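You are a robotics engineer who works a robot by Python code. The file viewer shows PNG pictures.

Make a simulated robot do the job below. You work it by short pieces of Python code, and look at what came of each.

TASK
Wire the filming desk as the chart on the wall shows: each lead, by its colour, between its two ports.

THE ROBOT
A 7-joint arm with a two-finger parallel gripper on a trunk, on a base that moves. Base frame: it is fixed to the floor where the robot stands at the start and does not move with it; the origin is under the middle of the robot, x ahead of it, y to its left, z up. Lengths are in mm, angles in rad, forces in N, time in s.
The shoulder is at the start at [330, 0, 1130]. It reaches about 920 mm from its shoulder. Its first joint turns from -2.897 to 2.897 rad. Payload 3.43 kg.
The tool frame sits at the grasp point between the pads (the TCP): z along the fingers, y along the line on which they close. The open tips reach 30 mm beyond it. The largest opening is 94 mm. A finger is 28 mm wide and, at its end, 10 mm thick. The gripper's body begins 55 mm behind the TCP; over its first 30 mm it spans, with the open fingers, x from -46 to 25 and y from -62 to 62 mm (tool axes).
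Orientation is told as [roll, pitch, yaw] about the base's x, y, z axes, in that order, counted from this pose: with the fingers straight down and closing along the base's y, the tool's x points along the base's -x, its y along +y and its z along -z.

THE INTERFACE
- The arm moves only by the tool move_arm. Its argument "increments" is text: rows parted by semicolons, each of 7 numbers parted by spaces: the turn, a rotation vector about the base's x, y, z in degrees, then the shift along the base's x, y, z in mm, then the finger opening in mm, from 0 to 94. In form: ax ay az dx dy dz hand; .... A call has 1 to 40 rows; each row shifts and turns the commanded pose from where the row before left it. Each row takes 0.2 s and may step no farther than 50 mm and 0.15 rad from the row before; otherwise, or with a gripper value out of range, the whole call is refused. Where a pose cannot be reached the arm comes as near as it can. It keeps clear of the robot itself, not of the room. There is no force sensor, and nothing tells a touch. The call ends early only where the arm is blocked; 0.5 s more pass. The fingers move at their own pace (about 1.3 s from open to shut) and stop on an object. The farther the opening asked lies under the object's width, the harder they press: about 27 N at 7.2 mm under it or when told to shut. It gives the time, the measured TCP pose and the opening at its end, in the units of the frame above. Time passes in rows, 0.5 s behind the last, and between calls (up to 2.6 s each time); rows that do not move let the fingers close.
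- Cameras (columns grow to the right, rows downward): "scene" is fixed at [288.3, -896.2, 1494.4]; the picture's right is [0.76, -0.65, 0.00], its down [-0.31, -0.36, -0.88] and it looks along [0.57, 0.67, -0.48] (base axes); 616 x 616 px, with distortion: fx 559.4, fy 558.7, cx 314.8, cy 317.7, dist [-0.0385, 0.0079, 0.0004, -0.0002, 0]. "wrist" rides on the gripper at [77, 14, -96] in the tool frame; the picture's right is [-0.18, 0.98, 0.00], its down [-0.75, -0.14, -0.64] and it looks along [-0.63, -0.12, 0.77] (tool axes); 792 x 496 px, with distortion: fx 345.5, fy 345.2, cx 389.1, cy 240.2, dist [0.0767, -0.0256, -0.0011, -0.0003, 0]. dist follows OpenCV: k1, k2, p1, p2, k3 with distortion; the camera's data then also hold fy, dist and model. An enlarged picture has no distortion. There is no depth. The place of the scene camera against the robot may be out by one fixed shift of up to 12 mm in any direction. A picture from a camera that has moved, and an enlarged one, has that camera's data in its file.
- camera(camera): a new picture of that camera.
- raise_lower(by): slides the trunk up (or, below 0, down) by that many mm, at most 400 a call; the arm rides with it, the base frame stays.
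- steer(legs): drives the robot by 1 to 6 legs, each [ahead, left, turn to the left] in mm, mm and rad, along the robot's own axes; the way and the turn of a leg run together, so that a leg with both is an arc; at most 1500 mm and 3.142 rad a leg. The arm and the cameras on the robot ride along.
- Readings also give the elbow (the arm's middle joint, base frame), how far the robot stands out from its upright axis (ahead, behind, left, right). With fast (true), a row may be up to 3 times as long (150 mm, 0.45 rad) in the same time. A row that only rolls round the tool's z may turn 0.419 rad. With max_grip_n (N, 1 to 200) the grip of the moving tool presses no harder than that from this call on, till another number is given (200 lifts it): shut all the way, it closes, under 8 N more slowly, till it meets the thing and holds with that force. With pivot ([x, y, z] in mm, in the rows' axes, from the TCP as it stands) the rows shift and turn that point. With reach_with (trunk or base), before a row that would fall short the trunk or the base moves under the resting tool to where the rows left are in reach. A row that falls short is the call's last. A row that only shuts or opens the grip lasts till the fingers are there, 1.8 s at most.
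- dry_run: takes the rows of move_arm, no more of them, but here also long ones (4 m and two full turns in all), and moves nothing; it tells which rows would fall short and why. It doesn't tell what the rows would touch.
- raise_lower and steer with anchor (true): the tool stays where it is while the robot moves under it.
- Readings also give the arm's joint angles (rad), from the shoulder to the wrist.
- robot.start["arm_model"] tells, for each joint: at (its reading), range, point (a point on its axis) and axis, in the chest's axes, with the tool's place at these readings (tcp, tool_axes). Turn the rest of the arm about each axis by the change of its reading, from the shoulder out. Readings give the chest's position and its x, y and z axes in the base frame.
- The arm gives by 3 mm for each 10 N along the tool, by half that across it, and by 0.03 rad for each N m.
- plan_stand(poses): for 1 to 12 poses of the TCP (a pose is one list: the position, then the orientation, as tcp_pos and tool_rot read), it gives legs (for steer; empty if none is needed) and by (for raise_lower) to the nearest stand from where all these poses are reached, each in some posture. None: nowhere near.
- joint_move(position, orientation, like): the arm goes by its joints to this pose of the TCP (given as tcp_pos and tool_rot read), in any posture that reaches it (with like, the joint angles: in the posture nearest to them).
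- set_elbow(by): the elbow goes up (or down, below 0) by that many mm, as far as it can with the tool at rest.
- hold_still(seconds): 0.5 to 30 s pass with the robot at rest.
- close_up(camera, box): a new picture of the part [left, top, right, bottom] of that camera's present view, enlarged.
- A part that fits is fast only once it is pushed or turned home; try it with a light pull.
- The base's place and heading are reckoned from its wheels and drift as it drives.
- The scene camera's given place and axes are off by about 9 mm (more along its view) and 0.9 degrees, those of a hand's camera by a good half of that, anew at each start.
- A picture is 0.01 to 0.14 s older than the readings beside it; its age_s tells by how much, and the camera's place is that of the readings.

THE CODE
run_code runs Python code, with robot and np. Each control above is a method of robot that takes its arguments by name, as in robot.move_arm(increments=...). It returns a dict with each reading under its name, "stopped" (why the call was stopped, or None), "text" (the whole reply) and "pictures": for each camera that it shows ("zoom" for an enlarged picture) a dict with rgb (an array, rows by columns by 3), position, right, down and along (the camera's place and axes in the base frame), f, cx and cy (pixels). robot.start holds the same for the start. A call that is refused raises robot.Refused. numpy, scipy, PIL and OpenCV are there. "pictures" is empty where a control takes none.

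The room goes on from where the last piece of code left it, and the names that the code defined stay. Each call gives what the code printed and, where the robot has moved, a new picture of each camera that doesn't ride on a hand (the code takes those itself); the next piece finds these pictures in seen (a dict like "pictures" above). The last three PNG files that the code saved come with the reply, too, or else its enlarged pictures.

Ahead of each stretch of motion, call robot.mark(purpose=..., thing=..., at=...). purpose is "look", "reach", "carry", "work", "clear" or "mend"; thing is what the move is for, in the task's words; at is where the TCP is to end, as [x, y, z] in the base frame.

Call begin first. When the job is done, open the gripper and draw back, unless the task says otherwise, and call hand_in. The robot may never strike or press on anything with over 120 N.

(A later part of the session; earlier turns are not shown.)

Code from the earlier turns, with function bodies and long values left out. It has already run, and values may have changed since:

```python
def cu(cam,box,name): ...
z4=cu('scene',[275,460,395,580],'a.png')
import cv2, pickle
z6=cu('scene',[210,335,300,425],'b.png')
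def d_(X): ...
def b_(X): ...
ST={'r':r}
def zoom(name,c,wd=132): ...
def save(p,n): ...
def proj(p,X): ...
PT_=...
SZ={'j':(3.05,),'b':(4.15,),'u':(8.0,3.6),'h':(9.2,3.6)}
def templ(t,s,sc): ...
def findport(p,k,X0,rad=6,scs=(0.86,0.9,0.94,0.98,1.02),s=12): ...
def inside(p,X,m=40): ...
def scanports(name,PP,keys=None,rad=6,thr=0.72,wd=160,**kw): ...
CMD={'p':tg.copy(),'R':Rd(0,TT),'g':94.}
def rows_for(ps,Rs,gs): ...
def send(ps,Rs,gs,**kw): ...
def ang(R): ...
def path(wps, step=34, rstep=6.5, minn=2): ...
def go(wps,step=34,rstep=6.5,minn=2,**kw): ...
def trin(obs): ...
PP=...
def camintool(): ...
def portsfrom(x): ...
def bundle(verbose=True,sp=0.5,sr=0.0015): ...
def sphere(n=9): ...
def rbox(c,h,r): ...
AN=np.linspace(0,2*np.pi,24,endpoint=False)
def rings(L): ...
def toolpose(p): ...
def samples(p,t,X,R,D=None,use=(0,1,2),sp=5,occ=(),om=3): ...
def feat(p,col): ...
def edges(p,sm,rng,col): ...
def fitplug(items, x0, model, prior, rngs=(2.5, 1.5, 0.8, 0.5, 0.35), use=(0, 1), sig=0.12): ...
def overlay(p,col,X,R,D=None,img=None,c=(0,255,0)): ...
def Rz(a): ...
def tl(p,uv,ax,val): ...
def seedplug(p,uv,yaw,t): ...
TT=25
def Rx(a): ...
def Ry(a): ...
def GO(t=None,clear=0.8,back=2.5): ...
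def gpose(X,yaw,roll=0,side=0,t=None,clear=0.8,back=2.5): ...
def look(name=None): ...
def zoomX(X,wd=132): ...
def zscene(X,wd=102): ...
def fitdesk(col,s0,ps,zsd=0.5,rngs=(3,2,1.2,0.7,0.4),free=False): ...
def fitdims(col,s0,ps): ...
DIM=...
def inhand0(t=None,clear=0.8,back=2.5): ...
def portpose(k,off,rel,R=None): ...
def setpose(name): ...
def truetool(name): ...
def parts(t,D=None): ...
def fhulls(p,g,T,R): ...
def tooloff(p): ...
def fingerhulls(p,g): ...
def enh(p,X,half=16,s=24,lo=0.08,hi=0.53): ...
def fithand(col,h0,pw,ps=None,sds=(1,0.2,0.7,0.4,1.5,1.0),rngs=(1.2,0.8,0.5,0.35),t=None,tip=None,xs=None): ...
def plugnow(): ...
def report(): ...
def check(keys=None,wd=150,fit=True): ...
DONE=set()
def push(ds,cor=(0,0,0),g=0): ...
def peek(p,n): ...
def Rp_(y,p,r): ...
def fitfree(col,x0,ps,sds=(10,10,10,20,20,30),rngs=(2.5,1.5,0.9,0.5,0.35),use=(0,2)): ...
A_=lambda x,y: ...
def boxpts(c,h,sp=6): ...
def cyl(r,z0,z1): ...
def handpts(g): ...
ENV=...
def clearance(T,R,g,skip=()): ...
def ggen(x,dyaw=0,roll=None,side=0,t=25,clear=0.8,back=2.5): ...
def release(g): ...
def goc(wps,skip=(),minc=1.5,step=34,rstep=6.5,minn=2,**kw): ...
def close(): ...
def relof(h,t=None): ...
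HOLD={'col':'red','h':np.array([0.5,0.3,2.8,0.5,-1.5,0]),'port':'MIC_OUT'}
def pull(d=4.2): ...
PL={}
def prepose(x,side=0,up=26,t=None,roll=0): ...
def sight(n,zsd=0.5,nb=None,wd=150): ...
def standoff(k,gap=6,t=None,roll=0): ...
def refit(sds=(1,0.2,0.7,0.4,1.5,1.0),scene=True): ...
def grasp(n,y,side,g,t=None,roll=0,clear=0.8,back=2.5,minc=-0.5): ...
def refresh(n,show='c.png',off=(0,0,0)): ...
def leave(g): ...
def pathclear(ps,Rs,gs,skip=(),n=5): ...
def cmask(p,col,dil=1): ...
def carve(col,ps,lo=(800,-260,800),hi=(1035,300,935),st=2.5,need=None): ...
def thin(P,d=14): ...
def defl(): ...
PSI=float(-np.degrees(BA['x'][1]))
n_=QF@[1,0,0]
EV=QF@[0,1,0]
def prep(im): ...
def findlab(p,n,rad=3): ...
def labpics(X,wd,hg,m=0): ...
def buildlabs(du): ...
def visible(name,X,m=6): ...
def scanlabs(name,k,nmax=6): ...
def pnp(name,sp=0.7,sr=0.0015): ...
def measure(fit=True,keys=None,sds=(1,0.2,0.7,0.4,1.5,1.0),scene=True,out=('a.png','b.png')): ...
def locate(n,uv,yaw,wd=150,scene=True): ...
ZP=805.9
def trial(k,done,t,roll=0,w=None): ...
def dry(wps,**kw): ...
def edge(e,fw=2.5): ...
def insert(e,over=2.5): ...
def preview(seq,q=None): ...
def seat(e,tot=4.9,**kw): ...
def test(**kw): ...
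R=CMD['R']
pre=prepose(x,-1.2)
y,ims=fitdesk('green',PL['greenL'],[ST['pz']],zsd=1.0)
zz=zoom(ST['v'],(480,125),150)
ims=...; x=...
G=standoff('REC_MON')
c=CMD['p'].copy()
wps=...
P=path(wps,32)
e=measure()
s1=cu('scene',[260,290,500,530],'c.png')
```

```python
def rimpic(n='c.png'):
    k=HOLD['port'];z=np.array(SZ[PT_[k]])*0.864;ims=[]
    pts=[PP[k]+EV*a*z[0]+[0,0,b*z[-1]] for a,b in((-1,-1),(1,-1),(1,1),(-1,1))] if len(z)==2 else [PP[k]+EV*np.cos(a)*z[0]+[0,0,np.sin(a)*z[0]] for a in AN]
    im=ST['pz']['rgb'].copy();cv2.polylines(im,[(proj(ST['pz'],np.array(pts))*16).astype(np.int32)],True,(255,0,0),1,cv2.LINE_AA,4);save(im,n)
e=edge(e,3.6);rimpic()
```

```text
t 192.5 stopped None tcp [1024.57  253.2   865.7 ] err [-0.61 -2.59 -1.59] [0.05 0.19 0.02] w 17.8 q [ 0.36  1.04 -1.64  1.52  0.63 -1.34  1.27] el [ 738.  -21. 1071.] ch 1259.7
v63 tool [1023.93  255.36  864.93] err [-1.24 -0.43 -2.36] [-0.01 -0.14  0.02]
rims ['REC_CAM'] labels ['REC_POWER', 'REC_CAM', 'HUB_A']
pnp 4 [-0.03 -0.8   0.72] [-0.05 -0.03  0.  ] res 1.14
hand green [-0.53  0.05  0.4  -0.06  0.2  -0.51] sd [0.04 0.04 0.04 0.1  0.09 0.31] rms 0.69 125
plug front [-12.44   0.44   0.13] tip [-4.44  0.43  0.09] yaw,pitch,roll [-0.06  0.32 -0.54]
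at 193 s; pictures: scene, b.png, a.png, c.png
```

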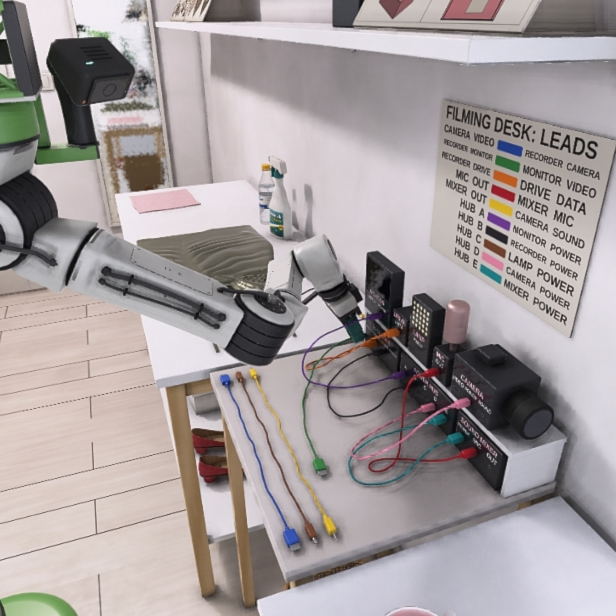

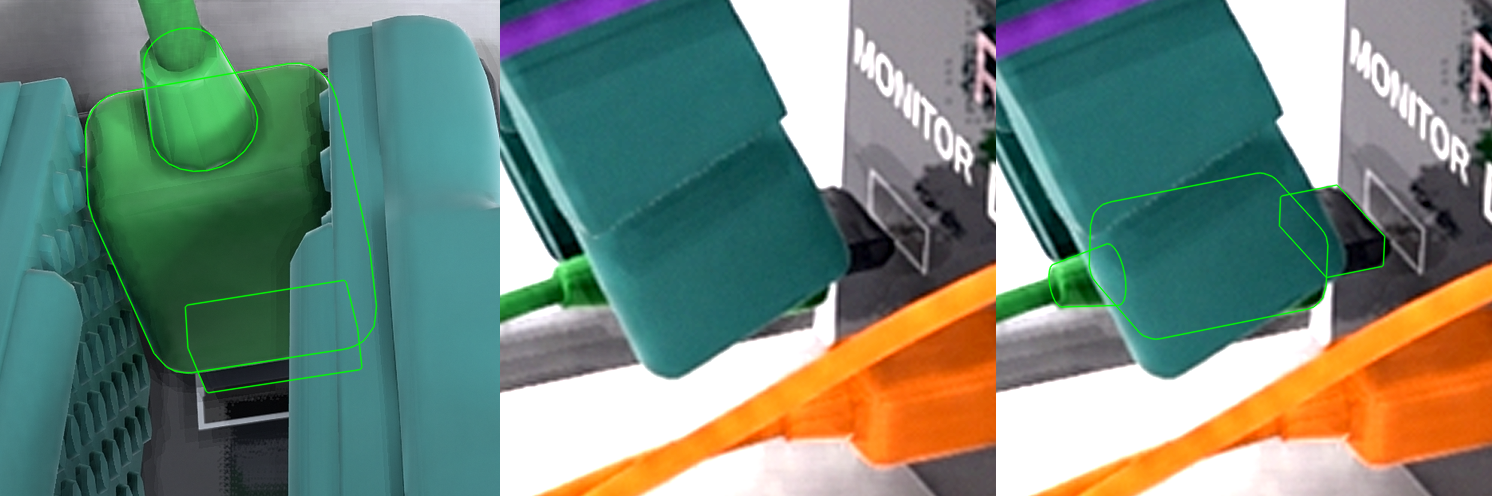

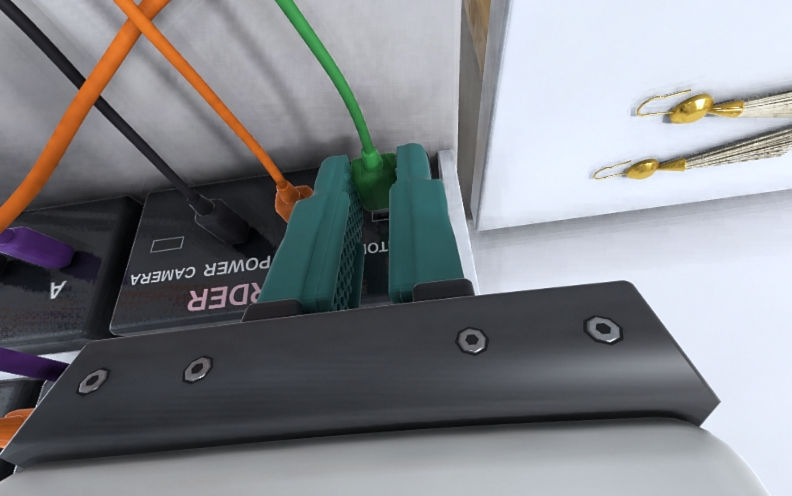

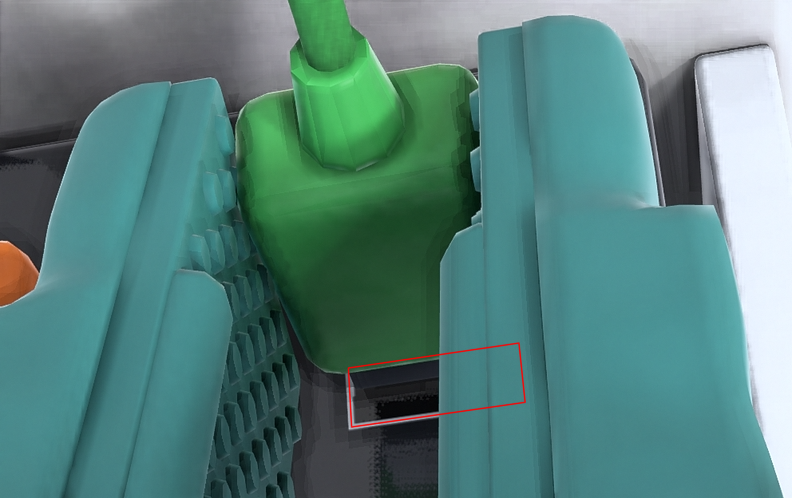

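```python
e=seat(e)
PL['greenR']=seedplug(s1,(151,447),-92,'h');x=refresh('greenR')
```

```text
t 194.2 stopped None tcp [1038.11  255.1   865.2 ] err [-3.51 -0.39 -1.99] [-0.22  0.99  0.01] w 17.8 q [ 0.33  1.08 -1.64  1.47  0.68 -1.32  1.25] el [ 743.  -15. 1080.] ch 1257.3
v64 tool [1037.38  255.08  866.71] err [-4.24 -0.41 -0.48] [ 0.02 -0.93 -0.33]
rims ['REC_CAM'] labels ['REC_POWER', 'REC_CAM']
pnp 3 [-0.34 -0.59 -0.77] [ 0.07  0.01 -0.03] res 1.10
hand green [-0.52 -0.02  0.37 -0.21  0.13 -0.54] sd [0.06 0.06 0.06 0.14 0.12 0.36] rms 0.57 124
plug front [ 0.26  0.13 -0.1 ] tip [ 8.26  0.1  -0.24] yaw,pitch,roll [-0.23  1.06 -0.81]
deflection 4.6 with standoff grip [ 0.26  0.2  -0.06]
t 194.7 stopped None tcp [1037.79  255.1   864.9 ] err [ 1.97 -0.34 -2.29] [-0.11  0.3  -0.06] w 17.8 q [ 0.34  1.07 -1.64  1.48  0.67 -1.32  1.25] el [ 743.  -15. 1080.] ch 1259.4
v65 tool [1037.56  254.59  865.52] err [ 1.75 -0.85 -1.67] [-0.12 -0.32 -0.12]
rims ['REC_CAM'] labels ['REC_POWER', 'REC_CAM']
pnp 3 [-0.52 -0.14  0.06] [-0.02 -0.   -0.02] res 0.74
hand green [-0.74  0.09  0.56  0.11  0.1  -0.28] sd [0.05 0.05 0.05 0.14 0.11 0.37] rms 0.51 124
plug front [0.36 0.14 0.06] tip [8.36 0.13 0.01] yaw,pitch,roll [-0.03  0.42 -0.42]
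deflection -1.2
HELD REC_MON
fit green [819.13 -79.61 -98.58 805.89  -0.13   0.22] sd [0.04 0.11 0.11 0.05 0.24 0.25] rms 0.62 102
at 195 s; pictures: scene, a.png, b.png, c.png
```

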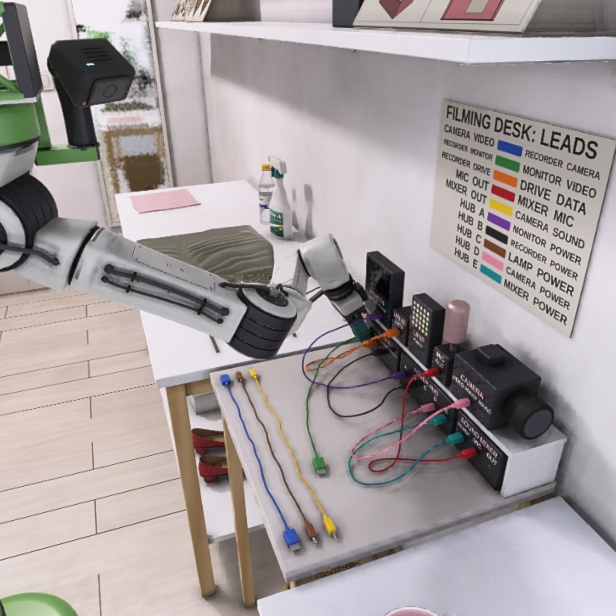

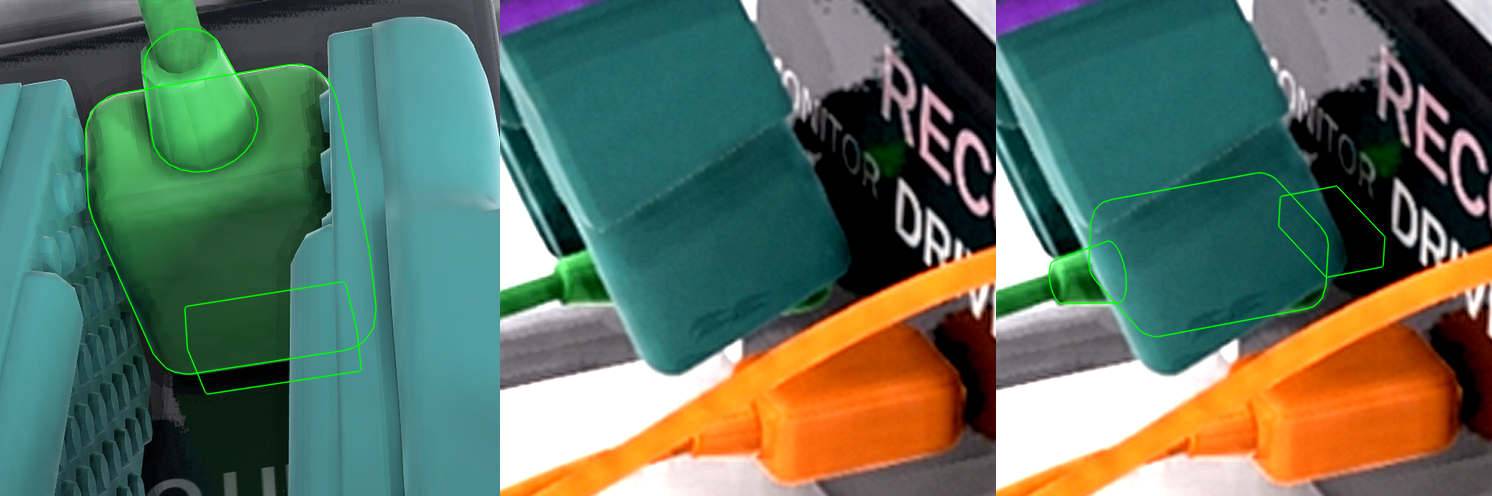

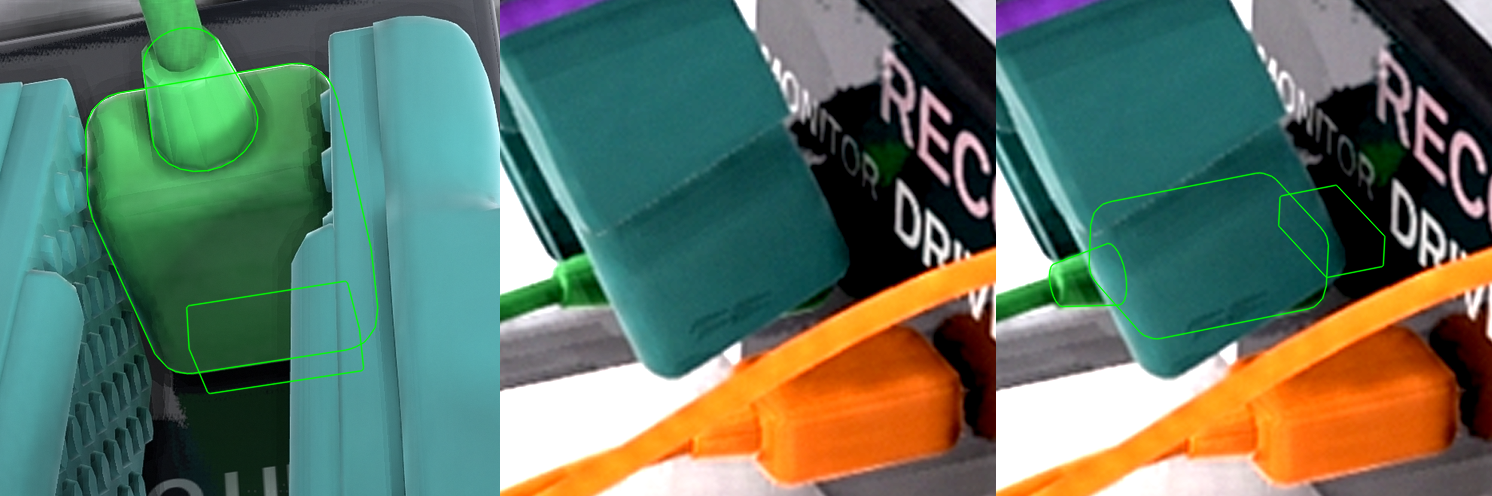

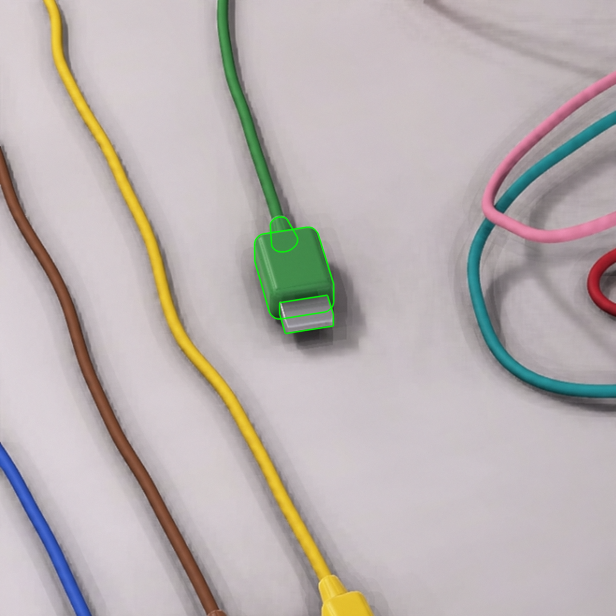

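```python
import inspect
print(CMD, DONE)
r=robot.camera(camera='scene')
from PIL import Image
Image.fromarray(r['pictures']['scene']['rgb']).resize((1232,1232)).save('a.png')
```

```text
{'p': array([1035.82,  255.44,  867.19]), 'R': array([[-0.91, -0.01,  0.42],
       [-0.01,  1.  ,  0.  ],
       [-0.42,  0.  , -0.91]]), 'g': 0} {'DRIVE_DATA', 'MIX_POWER', 'REC_POWER', 'REC_MON', 'HUB_A', 'MIX_MIC', 'HUB_E', 'CAM_POWER', 'REC_DRIVE', 'HUB_D', 'MON_POWER', 'HUB_B', 'MIC_OUT'}
at 195 s; pictures: a.png
```

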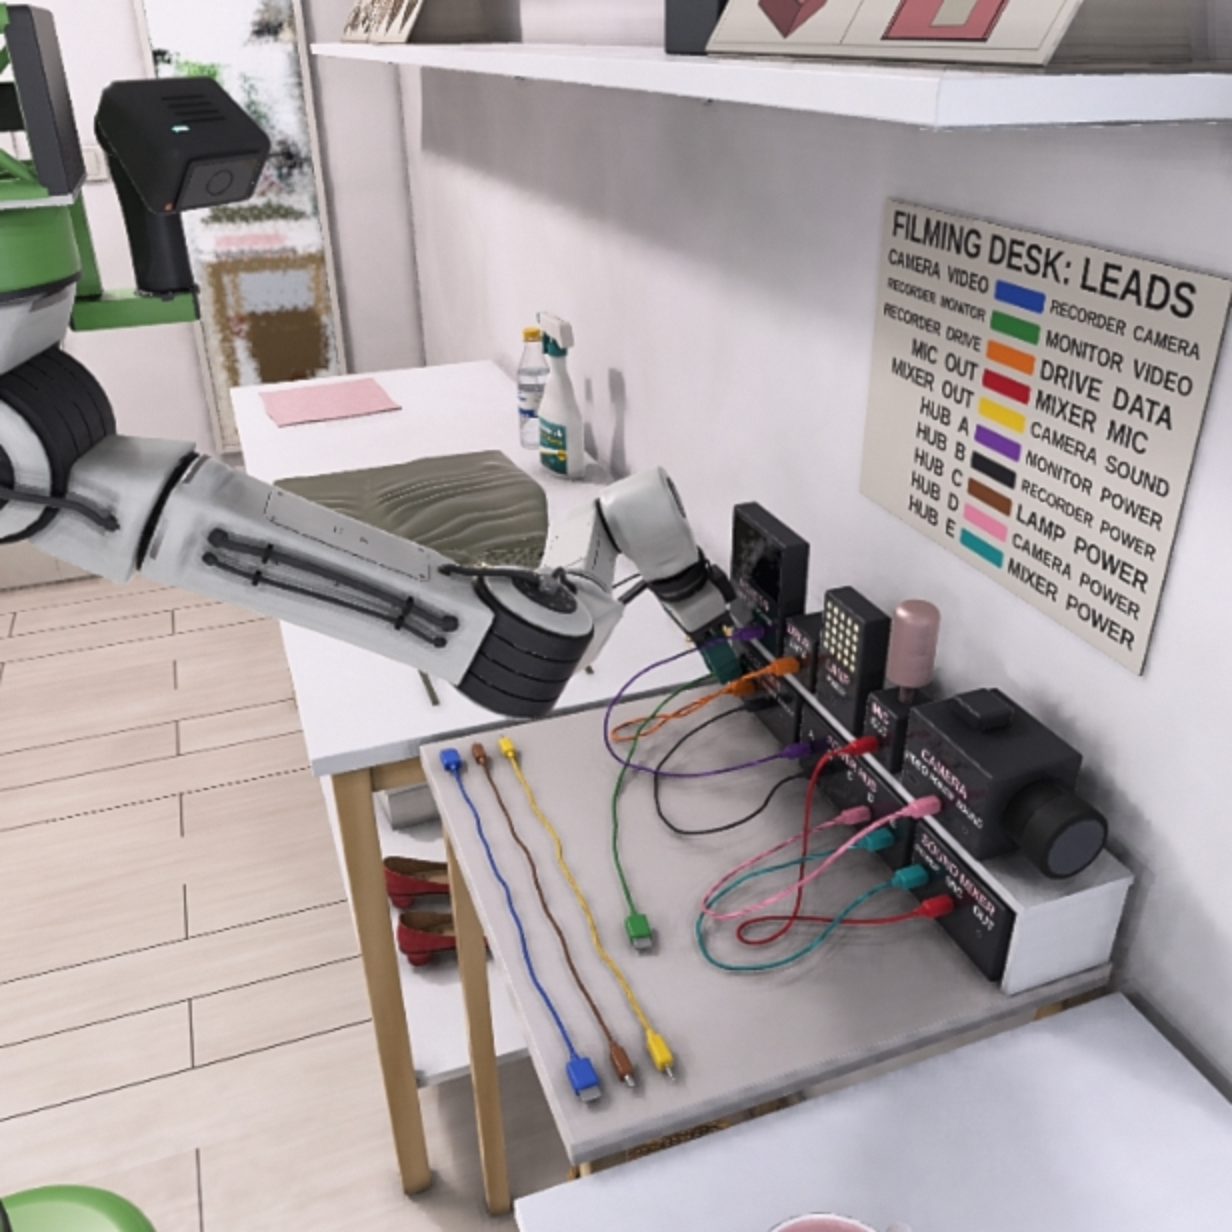

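```python
print(ENV, PL, HOLD, TT, PSI, n_, DIM)
print(ST['r']['joint angles'], d_(ST['r']['elbow']) if 'elbow' in ST['r'] else ST['r'].keys())
```

```text
{'desk': ((-365, -281, 700), (130, 250, 799.6)), 'tableR': ((-410, -900, 700), (140, -297, 779.6)), 'tableL': ((-420, 252, 700), (140, 900, 811)), 'rack': ((0, -279, 799), (130, 250, 894)), 'monitor': ((0, 135, 880), (40, 238, 1036)), 'drive': ((0, 55, 880), (70, 115, 958)), 'lamp': ((0, -28, 880), (50, 44, 1020)), 'mic': ((0, -98, 880), (60, -42, 1035)), 'camera': ((0, -232, 880), (110, -108, 984)), 'lens': ((18, -285, 895), (88, -230, 968)), 'wall': ((130, -900, 0), (400, 900, 2000))} {'blueR': array([ 727.89, -209.7 ,  -89.67]), 'brownR': array([ 758.89, -208.14,  -90.05]), 'yellowR': array([ 790.07, -207.91,  -89.4 ]), 'greenR': array([819.13, -79.61, -98.58]), 'pinkR': array([ 852.06, -208.63,  -89.25]), 'purpleR': array([ 883.95, -239.59,  -96.56]), 'orangeR': array([ 914.01, -209.97,  -90.65]), 'tealR': array([ 948.22, -196.03,  -86.07]), 'blackR': array([ 975.84, -206.57,  -89.54]), 'blueL': array([724.01, 253.68,  90.03]), 'brownL': array([755.29, 254.2 ,  89.75]), 'yellowL': array([786.2 , 254.63,  90.28]), 'greenL': array([818.1, 255.3,  89.5]), 'pinkL': array([849.86, 210.22, 104.86]), 'purpleL': array([879.03, 255.42,  90.13]), 'orangeL': array([910.2, 256. ,  90.4]), 'tealL': array([943.87, 241.51,  77.63]), 'blackL': array([971.79, 255.99,  90.22])} {'col': 'green', 'h': array([-0.53,  0.05,  0.4 , -0.06,  0.2 , -0.51]), 't': None, 'rel': (array([-13.03,   0.09,  36.25]), array([[-0.91,  0.  , -0.42],
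       [ 0.  ,  1.  ,  0.  ],
       [ 0.42,  0.  , -0.91]])), 'port': 'REC_MON', 'hl': array([-0.74,  0.09,  0.56,  0.11,  0.1 , -0.28])} 25 0.4996496682649819 [1.   0.01 0.  ] {'j': array([26.  , 12.  , 12.  ,  3.1 , 14.  ,  1.75,  1.75]), 'b': array([26.  , 12.  , 12.  ,  3.1 ,  9.  ,  2.75,  2.75]), 'u': array([26.  , 16.  , 12.  ,  3.1 ,  8.  ,  6.  ,  2.25]), 'h': array([26.  , 19.  , 12.  ,  3.1 ,  8.  ,  7.  ,  2.25])}
[0.339, 1.07, -1.641, 1.477, 0.665, -1.316, 1.255] [ 742.89  -14.78 1079.9 ]
at 195 s; pictures: none, as the robot has not moved
```

```python
c=CMD['p'].copy();n='greenR';x=refresh(n);print(x);side=0.6;g=27
pre=prepose(x,side);print(pre)
wps=[(c+[-11,0,24],(PSI,TT),g),(np.array([992,243,950.]),(-6,TT),g),(np.array([905,130,968.]),(-45,TT),g),(np.array([832,5,925.]),(-88,TT),g),(pre,(x[2],TT),g)]
P=path(wps,step=38);print(preview(list(zip(P[0],P[1])))[[0,5,10,15,-1]]);pathclear(*P,skip=('REC_MON',))
dry(wps,step=38)
```

```text
fit green [819.1  -79.62 -98.65 805.89  -0.14   0.2 ] sd [0.05 0.11 0.11 0.05 0.25 0.25] rms 0.65 102
[819.1  -79.62 -98.65]
[825.39 -42.27 859.81]
[[ 0.35  1.08 -1.63  1.52  0.66 -1.35  1.27]
 [ 0.51  1.06 -1.57  1.95  0.65 -1.83  1.69]
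 [ 0.7   0.9  -1.54  2.14  0.59 -2.2   2.12]
 [ 0.95  0.72 -1.57  2.14  0.48 -2.34  2.38]
 [ 1.11  0.66 -1.67  2.    0.39 -2.19  2.41]]
clear [(7.8, 'tip', 'rack', 0), (13.4, 'tip', 'REC_DRIVE', 0), (14.7, 'motor', 'monitor', 0), (16.3, 'tip', 'monitor', 0), (17.5, 'tip', 'REC_DRIVE_r', 0)] of 19
every row is in reach
at 195 s; pictures: scene, c.png
```

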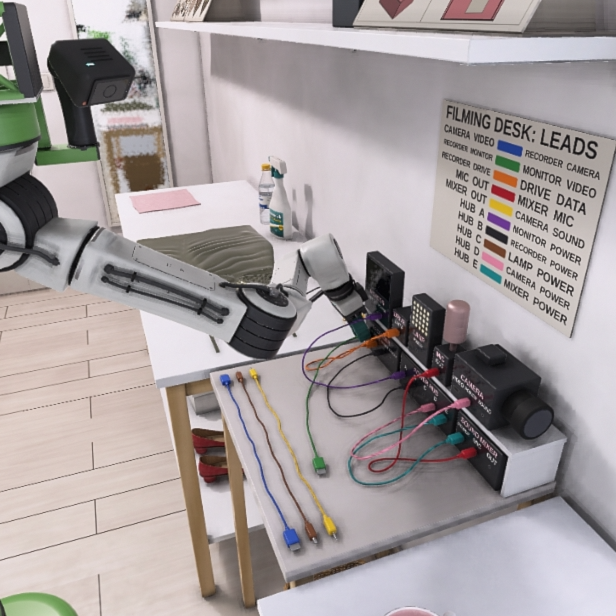

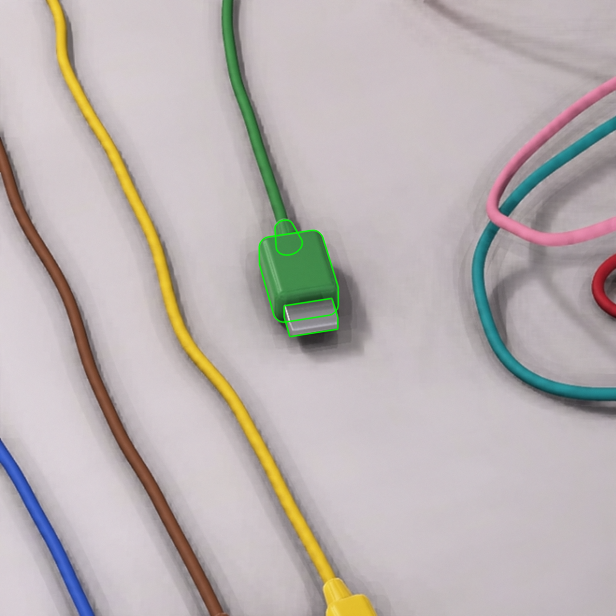

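```python
leave(g)
robot.mark(purpose='reach',thing='free plug of the green lead',at=list(b_(pre)))
goc(wps,skip=('REC_MON',),step=38);y=sight(n)
```

```text
t 195.7 stopped None tcp [1037.85  255.22  865.7 ] err [ 1.03 -0.22 -1.49] [-0.11  0.3  -0.06] w 26.9 q [ 0.34  1.07 -1.64  1.48  0.67 -1.32  1.25] el [ 743.  -15. 1080.] ch 1259.5
clear [(7.3, 'tip', 'rack', 0), (9.3, 'tip', 'REC_DRIVE', 0), (13.1, 'tip', 'REC_DRIVE_r', 0), (14.2, 'motor', 'monitor', 0), (15.9, 'tip', 'monitor', 0)] of 19
t 200.0 stopped None tcp [825.09 -44.99 859.2 ] err [-0.3  -2.72 -0.61] [-0.02  0.11 -0.08] w 26.9 q [ 1.01  1.29 -2.06  2.1   0.99 -1.75  2.96] el [ 640. -224. 1137.] ch 1259.6
v66 tool [825.93 -43.91 859.56] err [ 0.54 -1.64 -0.25] [-0.03  0.07 -0.09]
fit green [821.71 -78.96 -98.34 806.34  -0.09   0.09] sd [0.05 0.16 0.11 0.14 0.25 0.23] rms 0.50 120
tool-relative; was [819.1  -79.62 -98.65]
at 200 s; pictures: scene, a.png, b.png
```

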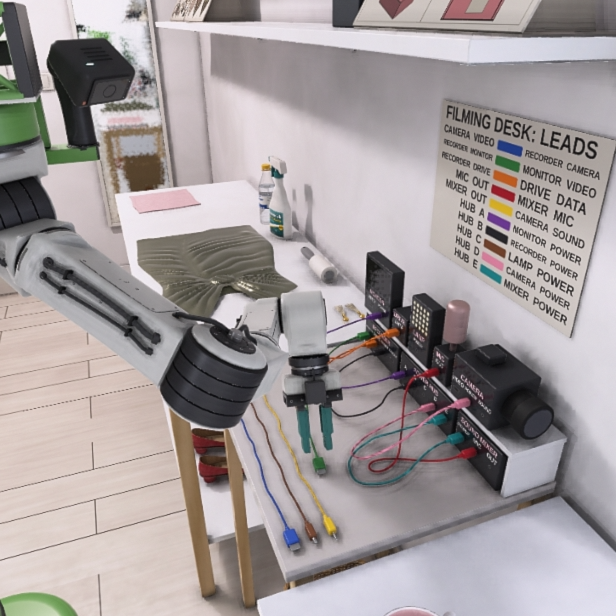

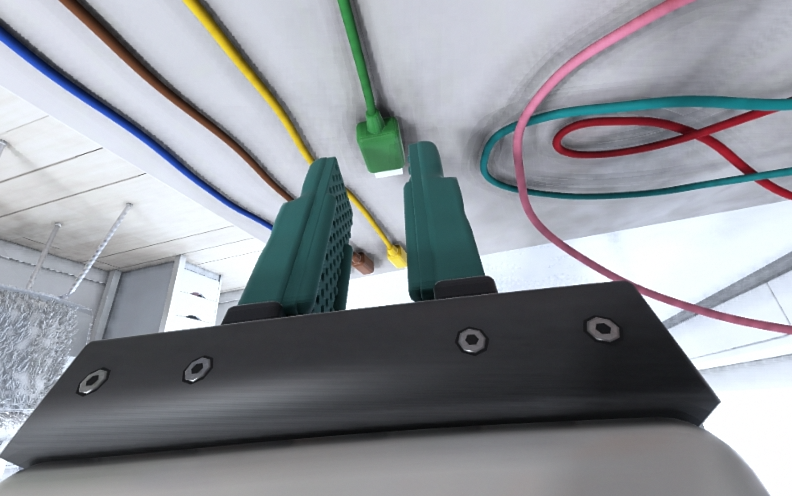

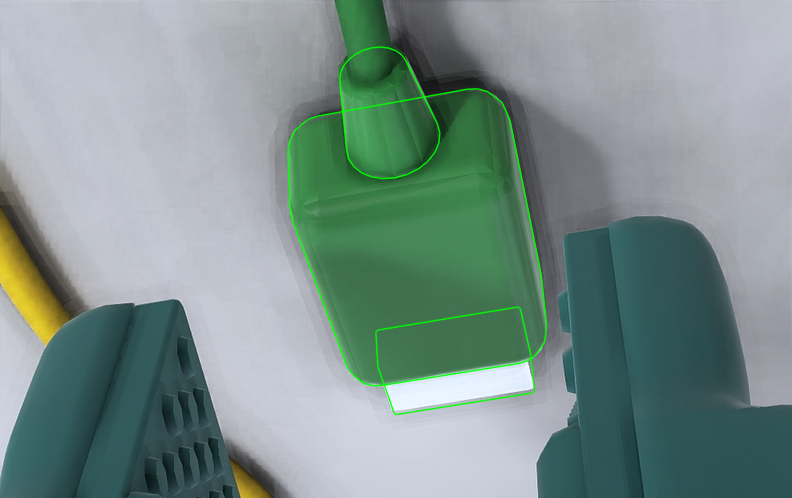

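```python
y[3]-=0.2;r=grasp(n,y,side,g,back=2.7)
assert 17<r['gripper_width']<19
G=standoff('MON_VIDEO');c=CMD['p'].copy();print(G)
wps=[(c+[-3,8,22],(y[2]+3,TT),0),(np.array([806,55,890.]),(-66,TT),0),(np.array([838,175,950.]),(-27,TT),0),(np.array([930,243,960.]),(-5,TT),0),(G+[-12,0,3],(PSI,TT),0),(G,(PSI,TT),0)]
P=path(wps);pathclear(*P);dry(wps);print(preview(list(zip(P[0],P[1])))[[0,5,10,15,-1]])
```

```text
clear [(1.6, 'tip', 'desk', 3), (25.4, 'fing', 'desk', 3), (71.3, 'cam', 'desk', 3), (74.0, 'rail', 'desk', 3), (94.7, 'motor', 'desk', 3)] of 4
t 201.1 stopped None tcp [823.94 -51.65 833.9 ] err [-1.9  -2.01 -0.39] [-0.02  0.11 -0.28] w 26.9 q [ 1.02  1.25 -2.1   2.04  0.94 -1.71  2.93] el [ 634. -220. 1126.] ch 1259.6
t 201.9 stopped None tcp [824.25 -51.65 833.9 ] err [-1.58 -2.01 -0.39] [-0.05 -0.05  0.14] w 18.0 q [ 1.02  1.25 -2.1   2.05  0.93 -1.71  2.92] el [ 634. -220. 1126.] ch 1259.6
[1021.55  249.99  944.7 ]
clear [(14.6, 'tip', 'desk', 0), (16.7, 'tip', 'monitor', 18), (23.6, 'motor', 'monitor', 18), (24.9, 'tip', 'MON_POWER', 18), (26.8, 'fing', 'monitor', 18)] of 19
every row is in reach
[[ 1.01  1.27 -2.08  2.08  0.95 -1.73  2.92]
 [ 0.83  1.34 -2.12  2.31  0.86 -1.75  2.76]
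 [ 0.62  1.46 -2.03  2.36  0.87 -1.66  2.41]
 [ 0.43  1.53 -1.95  1.97  0.93 -1.29  1.76]
 [ 0.36  1.51 -1.95  1.7   0.99 -1.16  1.55]]
at 202 s; pictures: scene
```

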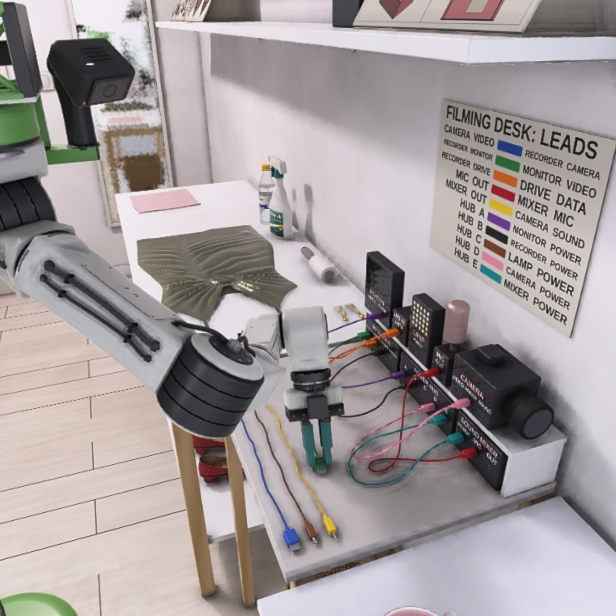

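```python
robot.mark(purpose='carry',thing='green lead to MONITOR VIDEO',at=list(b_(G)))
goc(wps,minc=-0.5);e=measure()
```

```text
clear [(14.6, 'tip', 'desk', 0), (16.7, 'tip', 'monitor', 18), (23.6, 'motor', 'monitor', 18), (24.9, 'tip', 'MON_POWER', 18), (26.8, 'fing', 'monitor', 18)] of 19
t 206.2 stopped None tcp [1020.91  248.84  943.5 ] err [-0.63 -1.15 -1.2 ] [-0.    0.19 -0.18] w 18.0 q [ 0.37  1.52 -1.94  1.72  0.99 -1.16  1.55] el [ 783.  -45. 1224.] ch 1258.0
v67 tool [1019.68  248.86  943.91] err [-1.87 -1.13 -0.78] [-0.17 -0.2   0.06]
rims [] labels ['REC_MON', 'REC_DRIVE', 'REC_POWER', 'REC_CAM', 'DRIVE_DATA', 'HUB_A']
pnp 6 [0.16 0.76 0.02] [-0.   -0.08  0.03] res 1.08
hand green [ 0.04 -0.1   0.66 -0.51  0.09 -0.34] sd [0.04 0.04 0.03 0.12 0.09 0.29] rms 0.68 130
plug front [-15.84  -0.63  -0.22] tip [-7.84 -0.73 -0.25] yaw,pitch,roll [-0.65  0.21 -0.28]
at 206 s; pictures: scene, b.png, a.png
```

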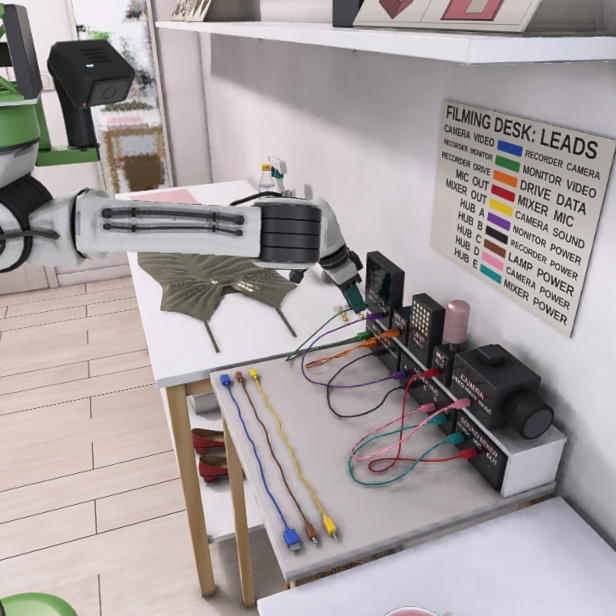

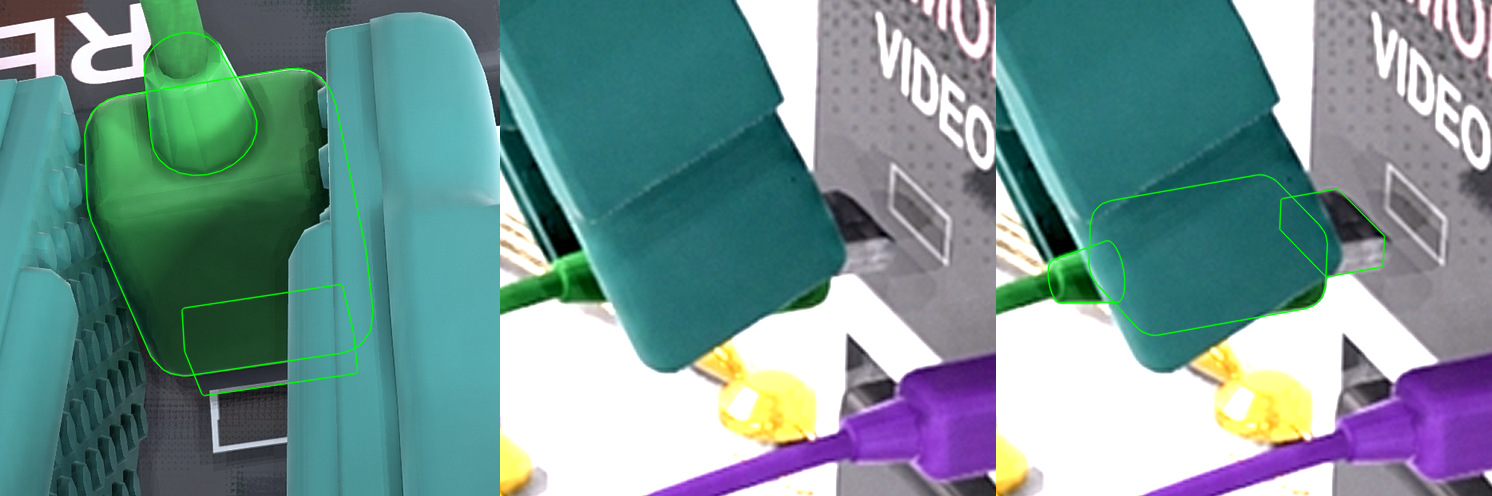

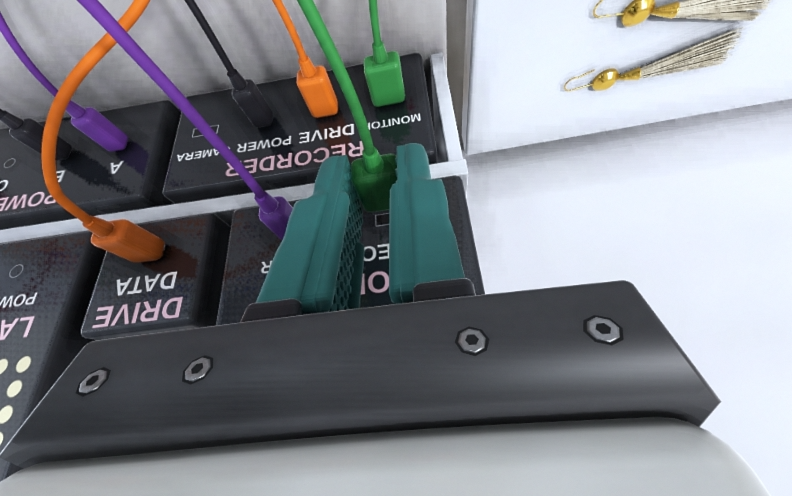

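```python
e=seat(e)
```

```text
t 207.7 stopped None tcp [1037.87  250.35  943.6 ] err [-3.51 -0.5  -1.34] [-0.01  0.88 -0.06] w 18.1 q [ 0.34  1.52 -1.94  1.64  1.04 -1.14  1.5 ] el [ 785.  -32. 1226.] ch 1257.7
v68 tool [1036.07  250.93  944.71] err [-5.31  0.08 -0.22] [-0.09 -0.69 -0.13]
rims [] labels ['REC_MON', 'REC_DRIVE', 'REC_POWER', 'REC_CAM', 'DRIVE_DATA', 'HUB_A']
pnp 6 [ 0.08 -0.54 -0.22] [ 0.11 -0.07 -0.01] res 1.30
hand green [-0.06 -0.06  0.78 -0.32  0.04 -0.  ] sd [0.05 0.05 0.04 0.12 0.11 0.36] rms 0.56 128
plug front [0.12 0.05 0.17] tip [ 8.12 -0.01  0.07] yaw,pitch,roll [-0.42  0.66 -0.02]
deflection 5.2 with standoff grip [0.22 0.01 0.05]
t 208.5 stopped None tcp [1035.78  250.26  943.6 ] err [ 0.77 -0.55 -1.34] [ 0.26 -0.32  0.34] w 18.1 q [ 0.35  1.52 -1.95  1.66  1.01 -1.13  1.52] el [ 788.  -35. 1225.] ch 1256.1
v69 tool [1035.71  249.02  943.5 ] err [ 0.7  -1.78 -1.43] [0.2  0.07 0.14]
rims [] labels ['REC_MON', 'REC_DRIVE', 'REC_POWER', 'REC_CAM', 'DRIVE_DATA', 'HUB_A']
pnp 6 [-0.02  1.19  0.58] [ 0.04 -0.11 -0.05] res 1.69
hand green [ 0.07 -0.07  0.71 -0.3  -0.01 -0.05] sd [0.04 0.05 0.04 0.12 0.1  0.35] rms 0.55 127
plug front [ 0.21 -0.07  0.18] tip [ 8.21 -0.09  0.21] yaw,pitch,roll [-0.15 -0.19  0.13]
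deflection -0.8
HELD MON_VIDEO
at 208 s; pictures: scene, a.png, b.png, c.png
```

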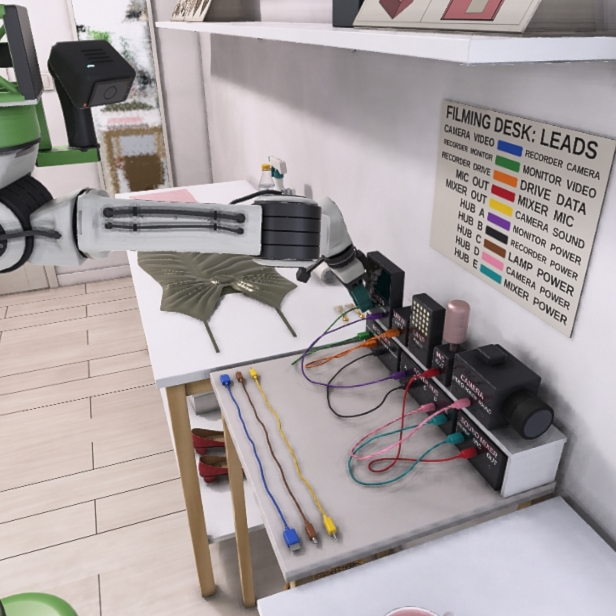

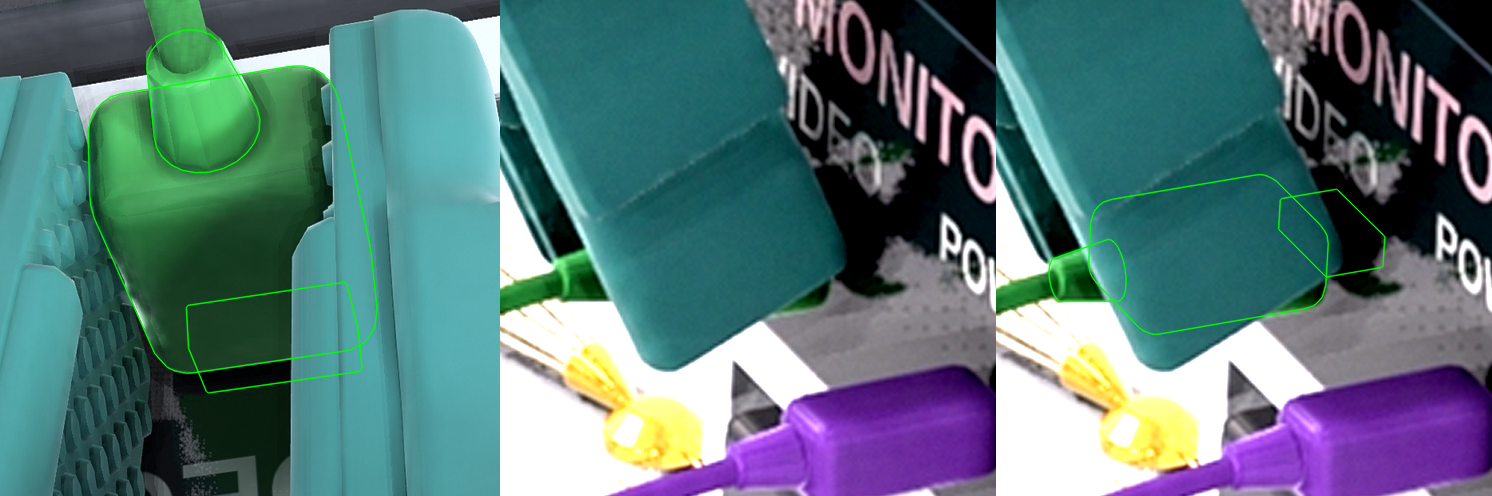

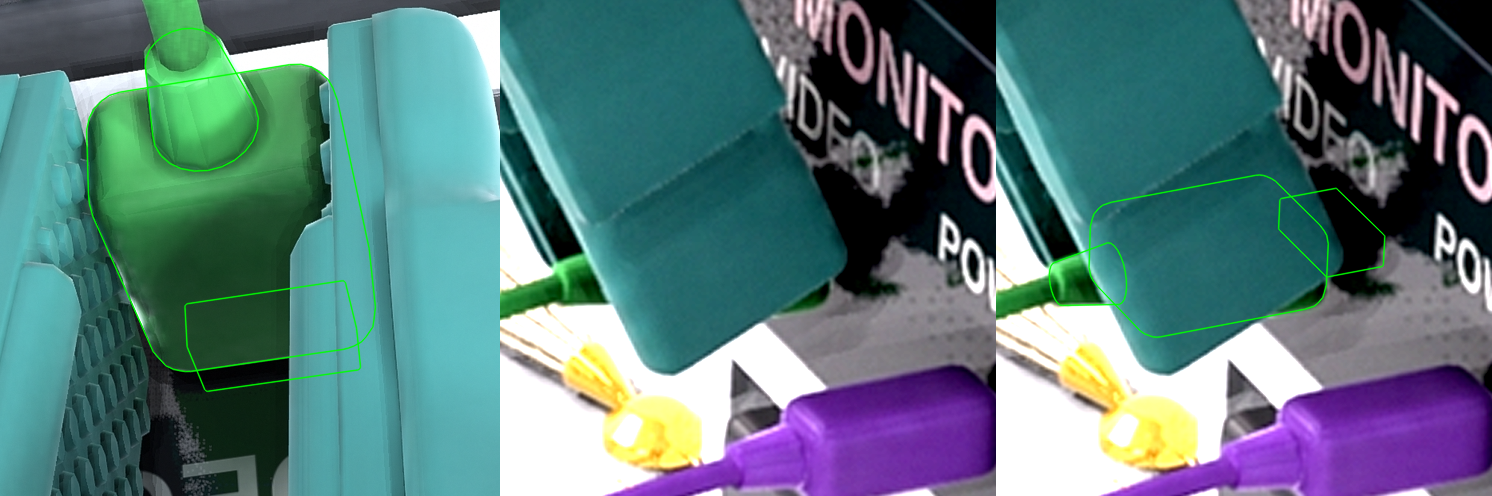

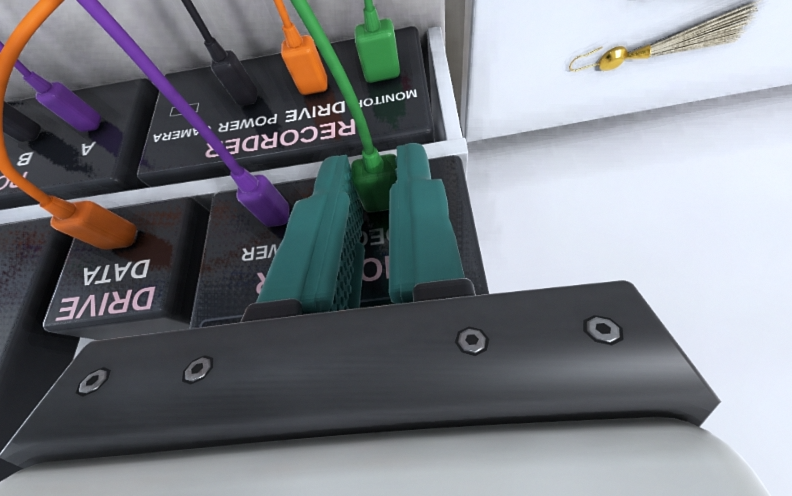

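```python
print([j['range'] for j in robot.start['arm_model']['joints']] if 'joints' in robot.start['arm_model'] else robot.start['arm_model'])
c=CMD['p'].copy();n='yellowR';x=refresh(n);print(x);side=1.0;g=20
pre=prepose(x,side);print(pre)
wps=[(c+[-11,0,24],(PSI,TT),27),(np.array([975,205,990.]),(-12,TT),25),(np.array([880,40,980.]),(-50,TT),g),(np.array([805,-120,925.]),(-82,TT),g),(pre,(x[2],TT),g)]
P=path(wps,step=38);print(preview(list(zip(P[0],P[1])))[[0,5,10,15,-1]]);pathclear(*P,skip=('MON_VIDEO',))
dry(wps+[(gpose((x[0],x[1],ZP),x[2],0,side),(x[2],TT),g)],step=38)
```

```text
{'at': [2.14396, 1.90956, -1.39783, 1.4474, -1.25053, 1.77273, 2.50874], 'range': [[-2.86234, 2.86234], [-1.15192, 2.16421], [-2.56563, 2.56563], [0.03491, 2.56563], [-2.86234, 2.86234], [-2.00713, 2.00713], [-3.00197, 3.00197]], 'point': [[-0.1, 0.1, 100.2], [-0.1, 0.1, 0.2], [-57.0, -88.1, 37.2], [-157.6, -312.1, 129.7], [-97.6, -400.4, 162.6], [117.3, -478.1, 207.7], [117.3, -478.3, 137.7]], 'axis': [[0.0001, -0.0001, -1.0], [-0.8402, 0.5423, -0.0001], [-0.5115, -0.7924, 0.3324], [0.0329, 0.3685, 0.9291], [0.7891, -0.58, 0.2021], [0.5925, 0.8055, -0.0017], [0.0002, -0.0022, -1.0]], 'slides': [False, False, False, False, False, False, False], 'tcp': [117.3, -478.6, 2.7], 'tool_axes': [[-1.0, 0.0013, -0.0002], [0.0013, 1.0, -0.0022], [0.0002, -0.0022, -1.0]]}
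fit yellow [ 789.94 -209.09  -89.46  805.9     0.09    0.46] sd [0.04 0.07 0.12 0.05 0.23 0.25] rms 0.55 110
[ 789.94 -209.09  -89.46]
[ 790.59 -171.22  859.81]
[[ 0.36  1.54 -1.93  1.7   1.03 -1.16  1.53]
 [ 0.63  1.6  -1.91  2.14  1.01 -1.47  2.09]
 [ 0.96  1.58 -1.97  2.34  1.02 -1.63  2.49]
 [ 1.28  1.48 -2.15  2.24  0.89 -1.57  2.64]
 [ 1.3   1.44 -2.21  2.16  0.84 -1.52  2.64]]
clear [(8.1, 'tip', 'monitor', 0), (15.0, 'motor', 'monitor', 0), (18.1, 'fing', 'monitor', 0), (26.5, 'tip', 'MON_POWER', 0), (27.1, 'tip', 'desk', 17)] of 18
every row is in reach
at 208 s; pictures: scene, c.png
```

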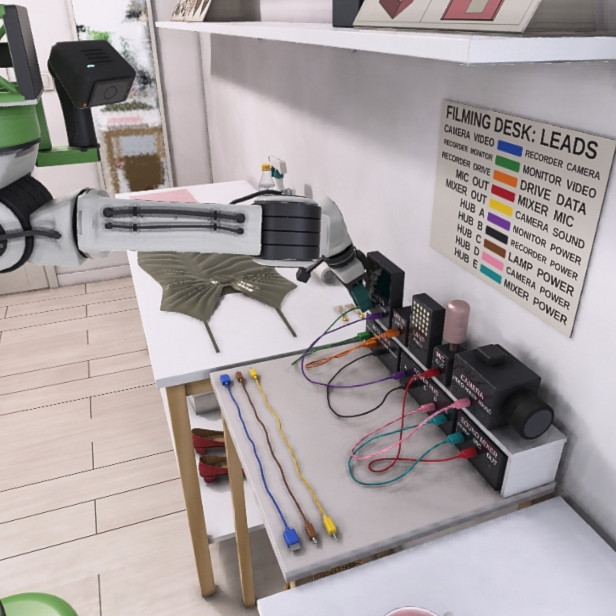

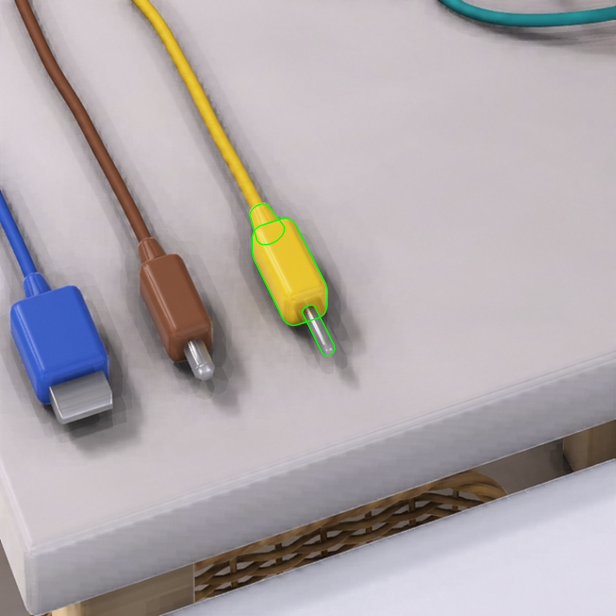

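```python
leave(27)
robot.mark(purpose='reach',thing='right plug of the yellow lead',at=list(b_(pre)))
goc(wps,skip=('MON_VIDEO',),step=38);y=sight(n)
```

```text
t 209.2 stopped None tcp [1036.47  248.91  944.6 ] err [ 0.45 -1.9  -0.34] [-0.1  -0.1  -0.11] w 27.0 q [ 0.35  1.52 -1.95  1.66  1.01 -1.14  1.52] el [ 785.  -37. 1224.] ch 1256.0
clear [(7.5, 'tip', 'monitor', 0), (14.4, 'motor', 'monitor', 0), (17.6, 'fing', 'monitor', 0), (21.8, 'tip', 'MON_POWER', 0), (24.1, 'tip', 'MON_POWER_r', 0)] of 18
t 213.5 stopped None tcp [ 788.1  -173.26  859.9 ] err [-2.49 -2.04  0.09] [0.13 0.16 0.1 ] w 19.7 q [ 1.33  1.39 -2.19  2.15  0.81 -1.55  2.6 ] el [ 542. -289. 1172.] ch 1260.9
v70 tool [ 789.4  -172.11  858.43] err [-1.18 -0.89 -1.38] [ 0.08 -0.17 -0.16]
fit yellow [ 790.75 -206.8   -89.54  805.4    -0.29   -0.03] sd [0.03 0.25 0.09 0.19 0.24 0.24] rms 0.48 114
tool-relative; was [ 789.94 -209.09  -89.46]
at 214 s; pictures: scene, a.png, b.png
```

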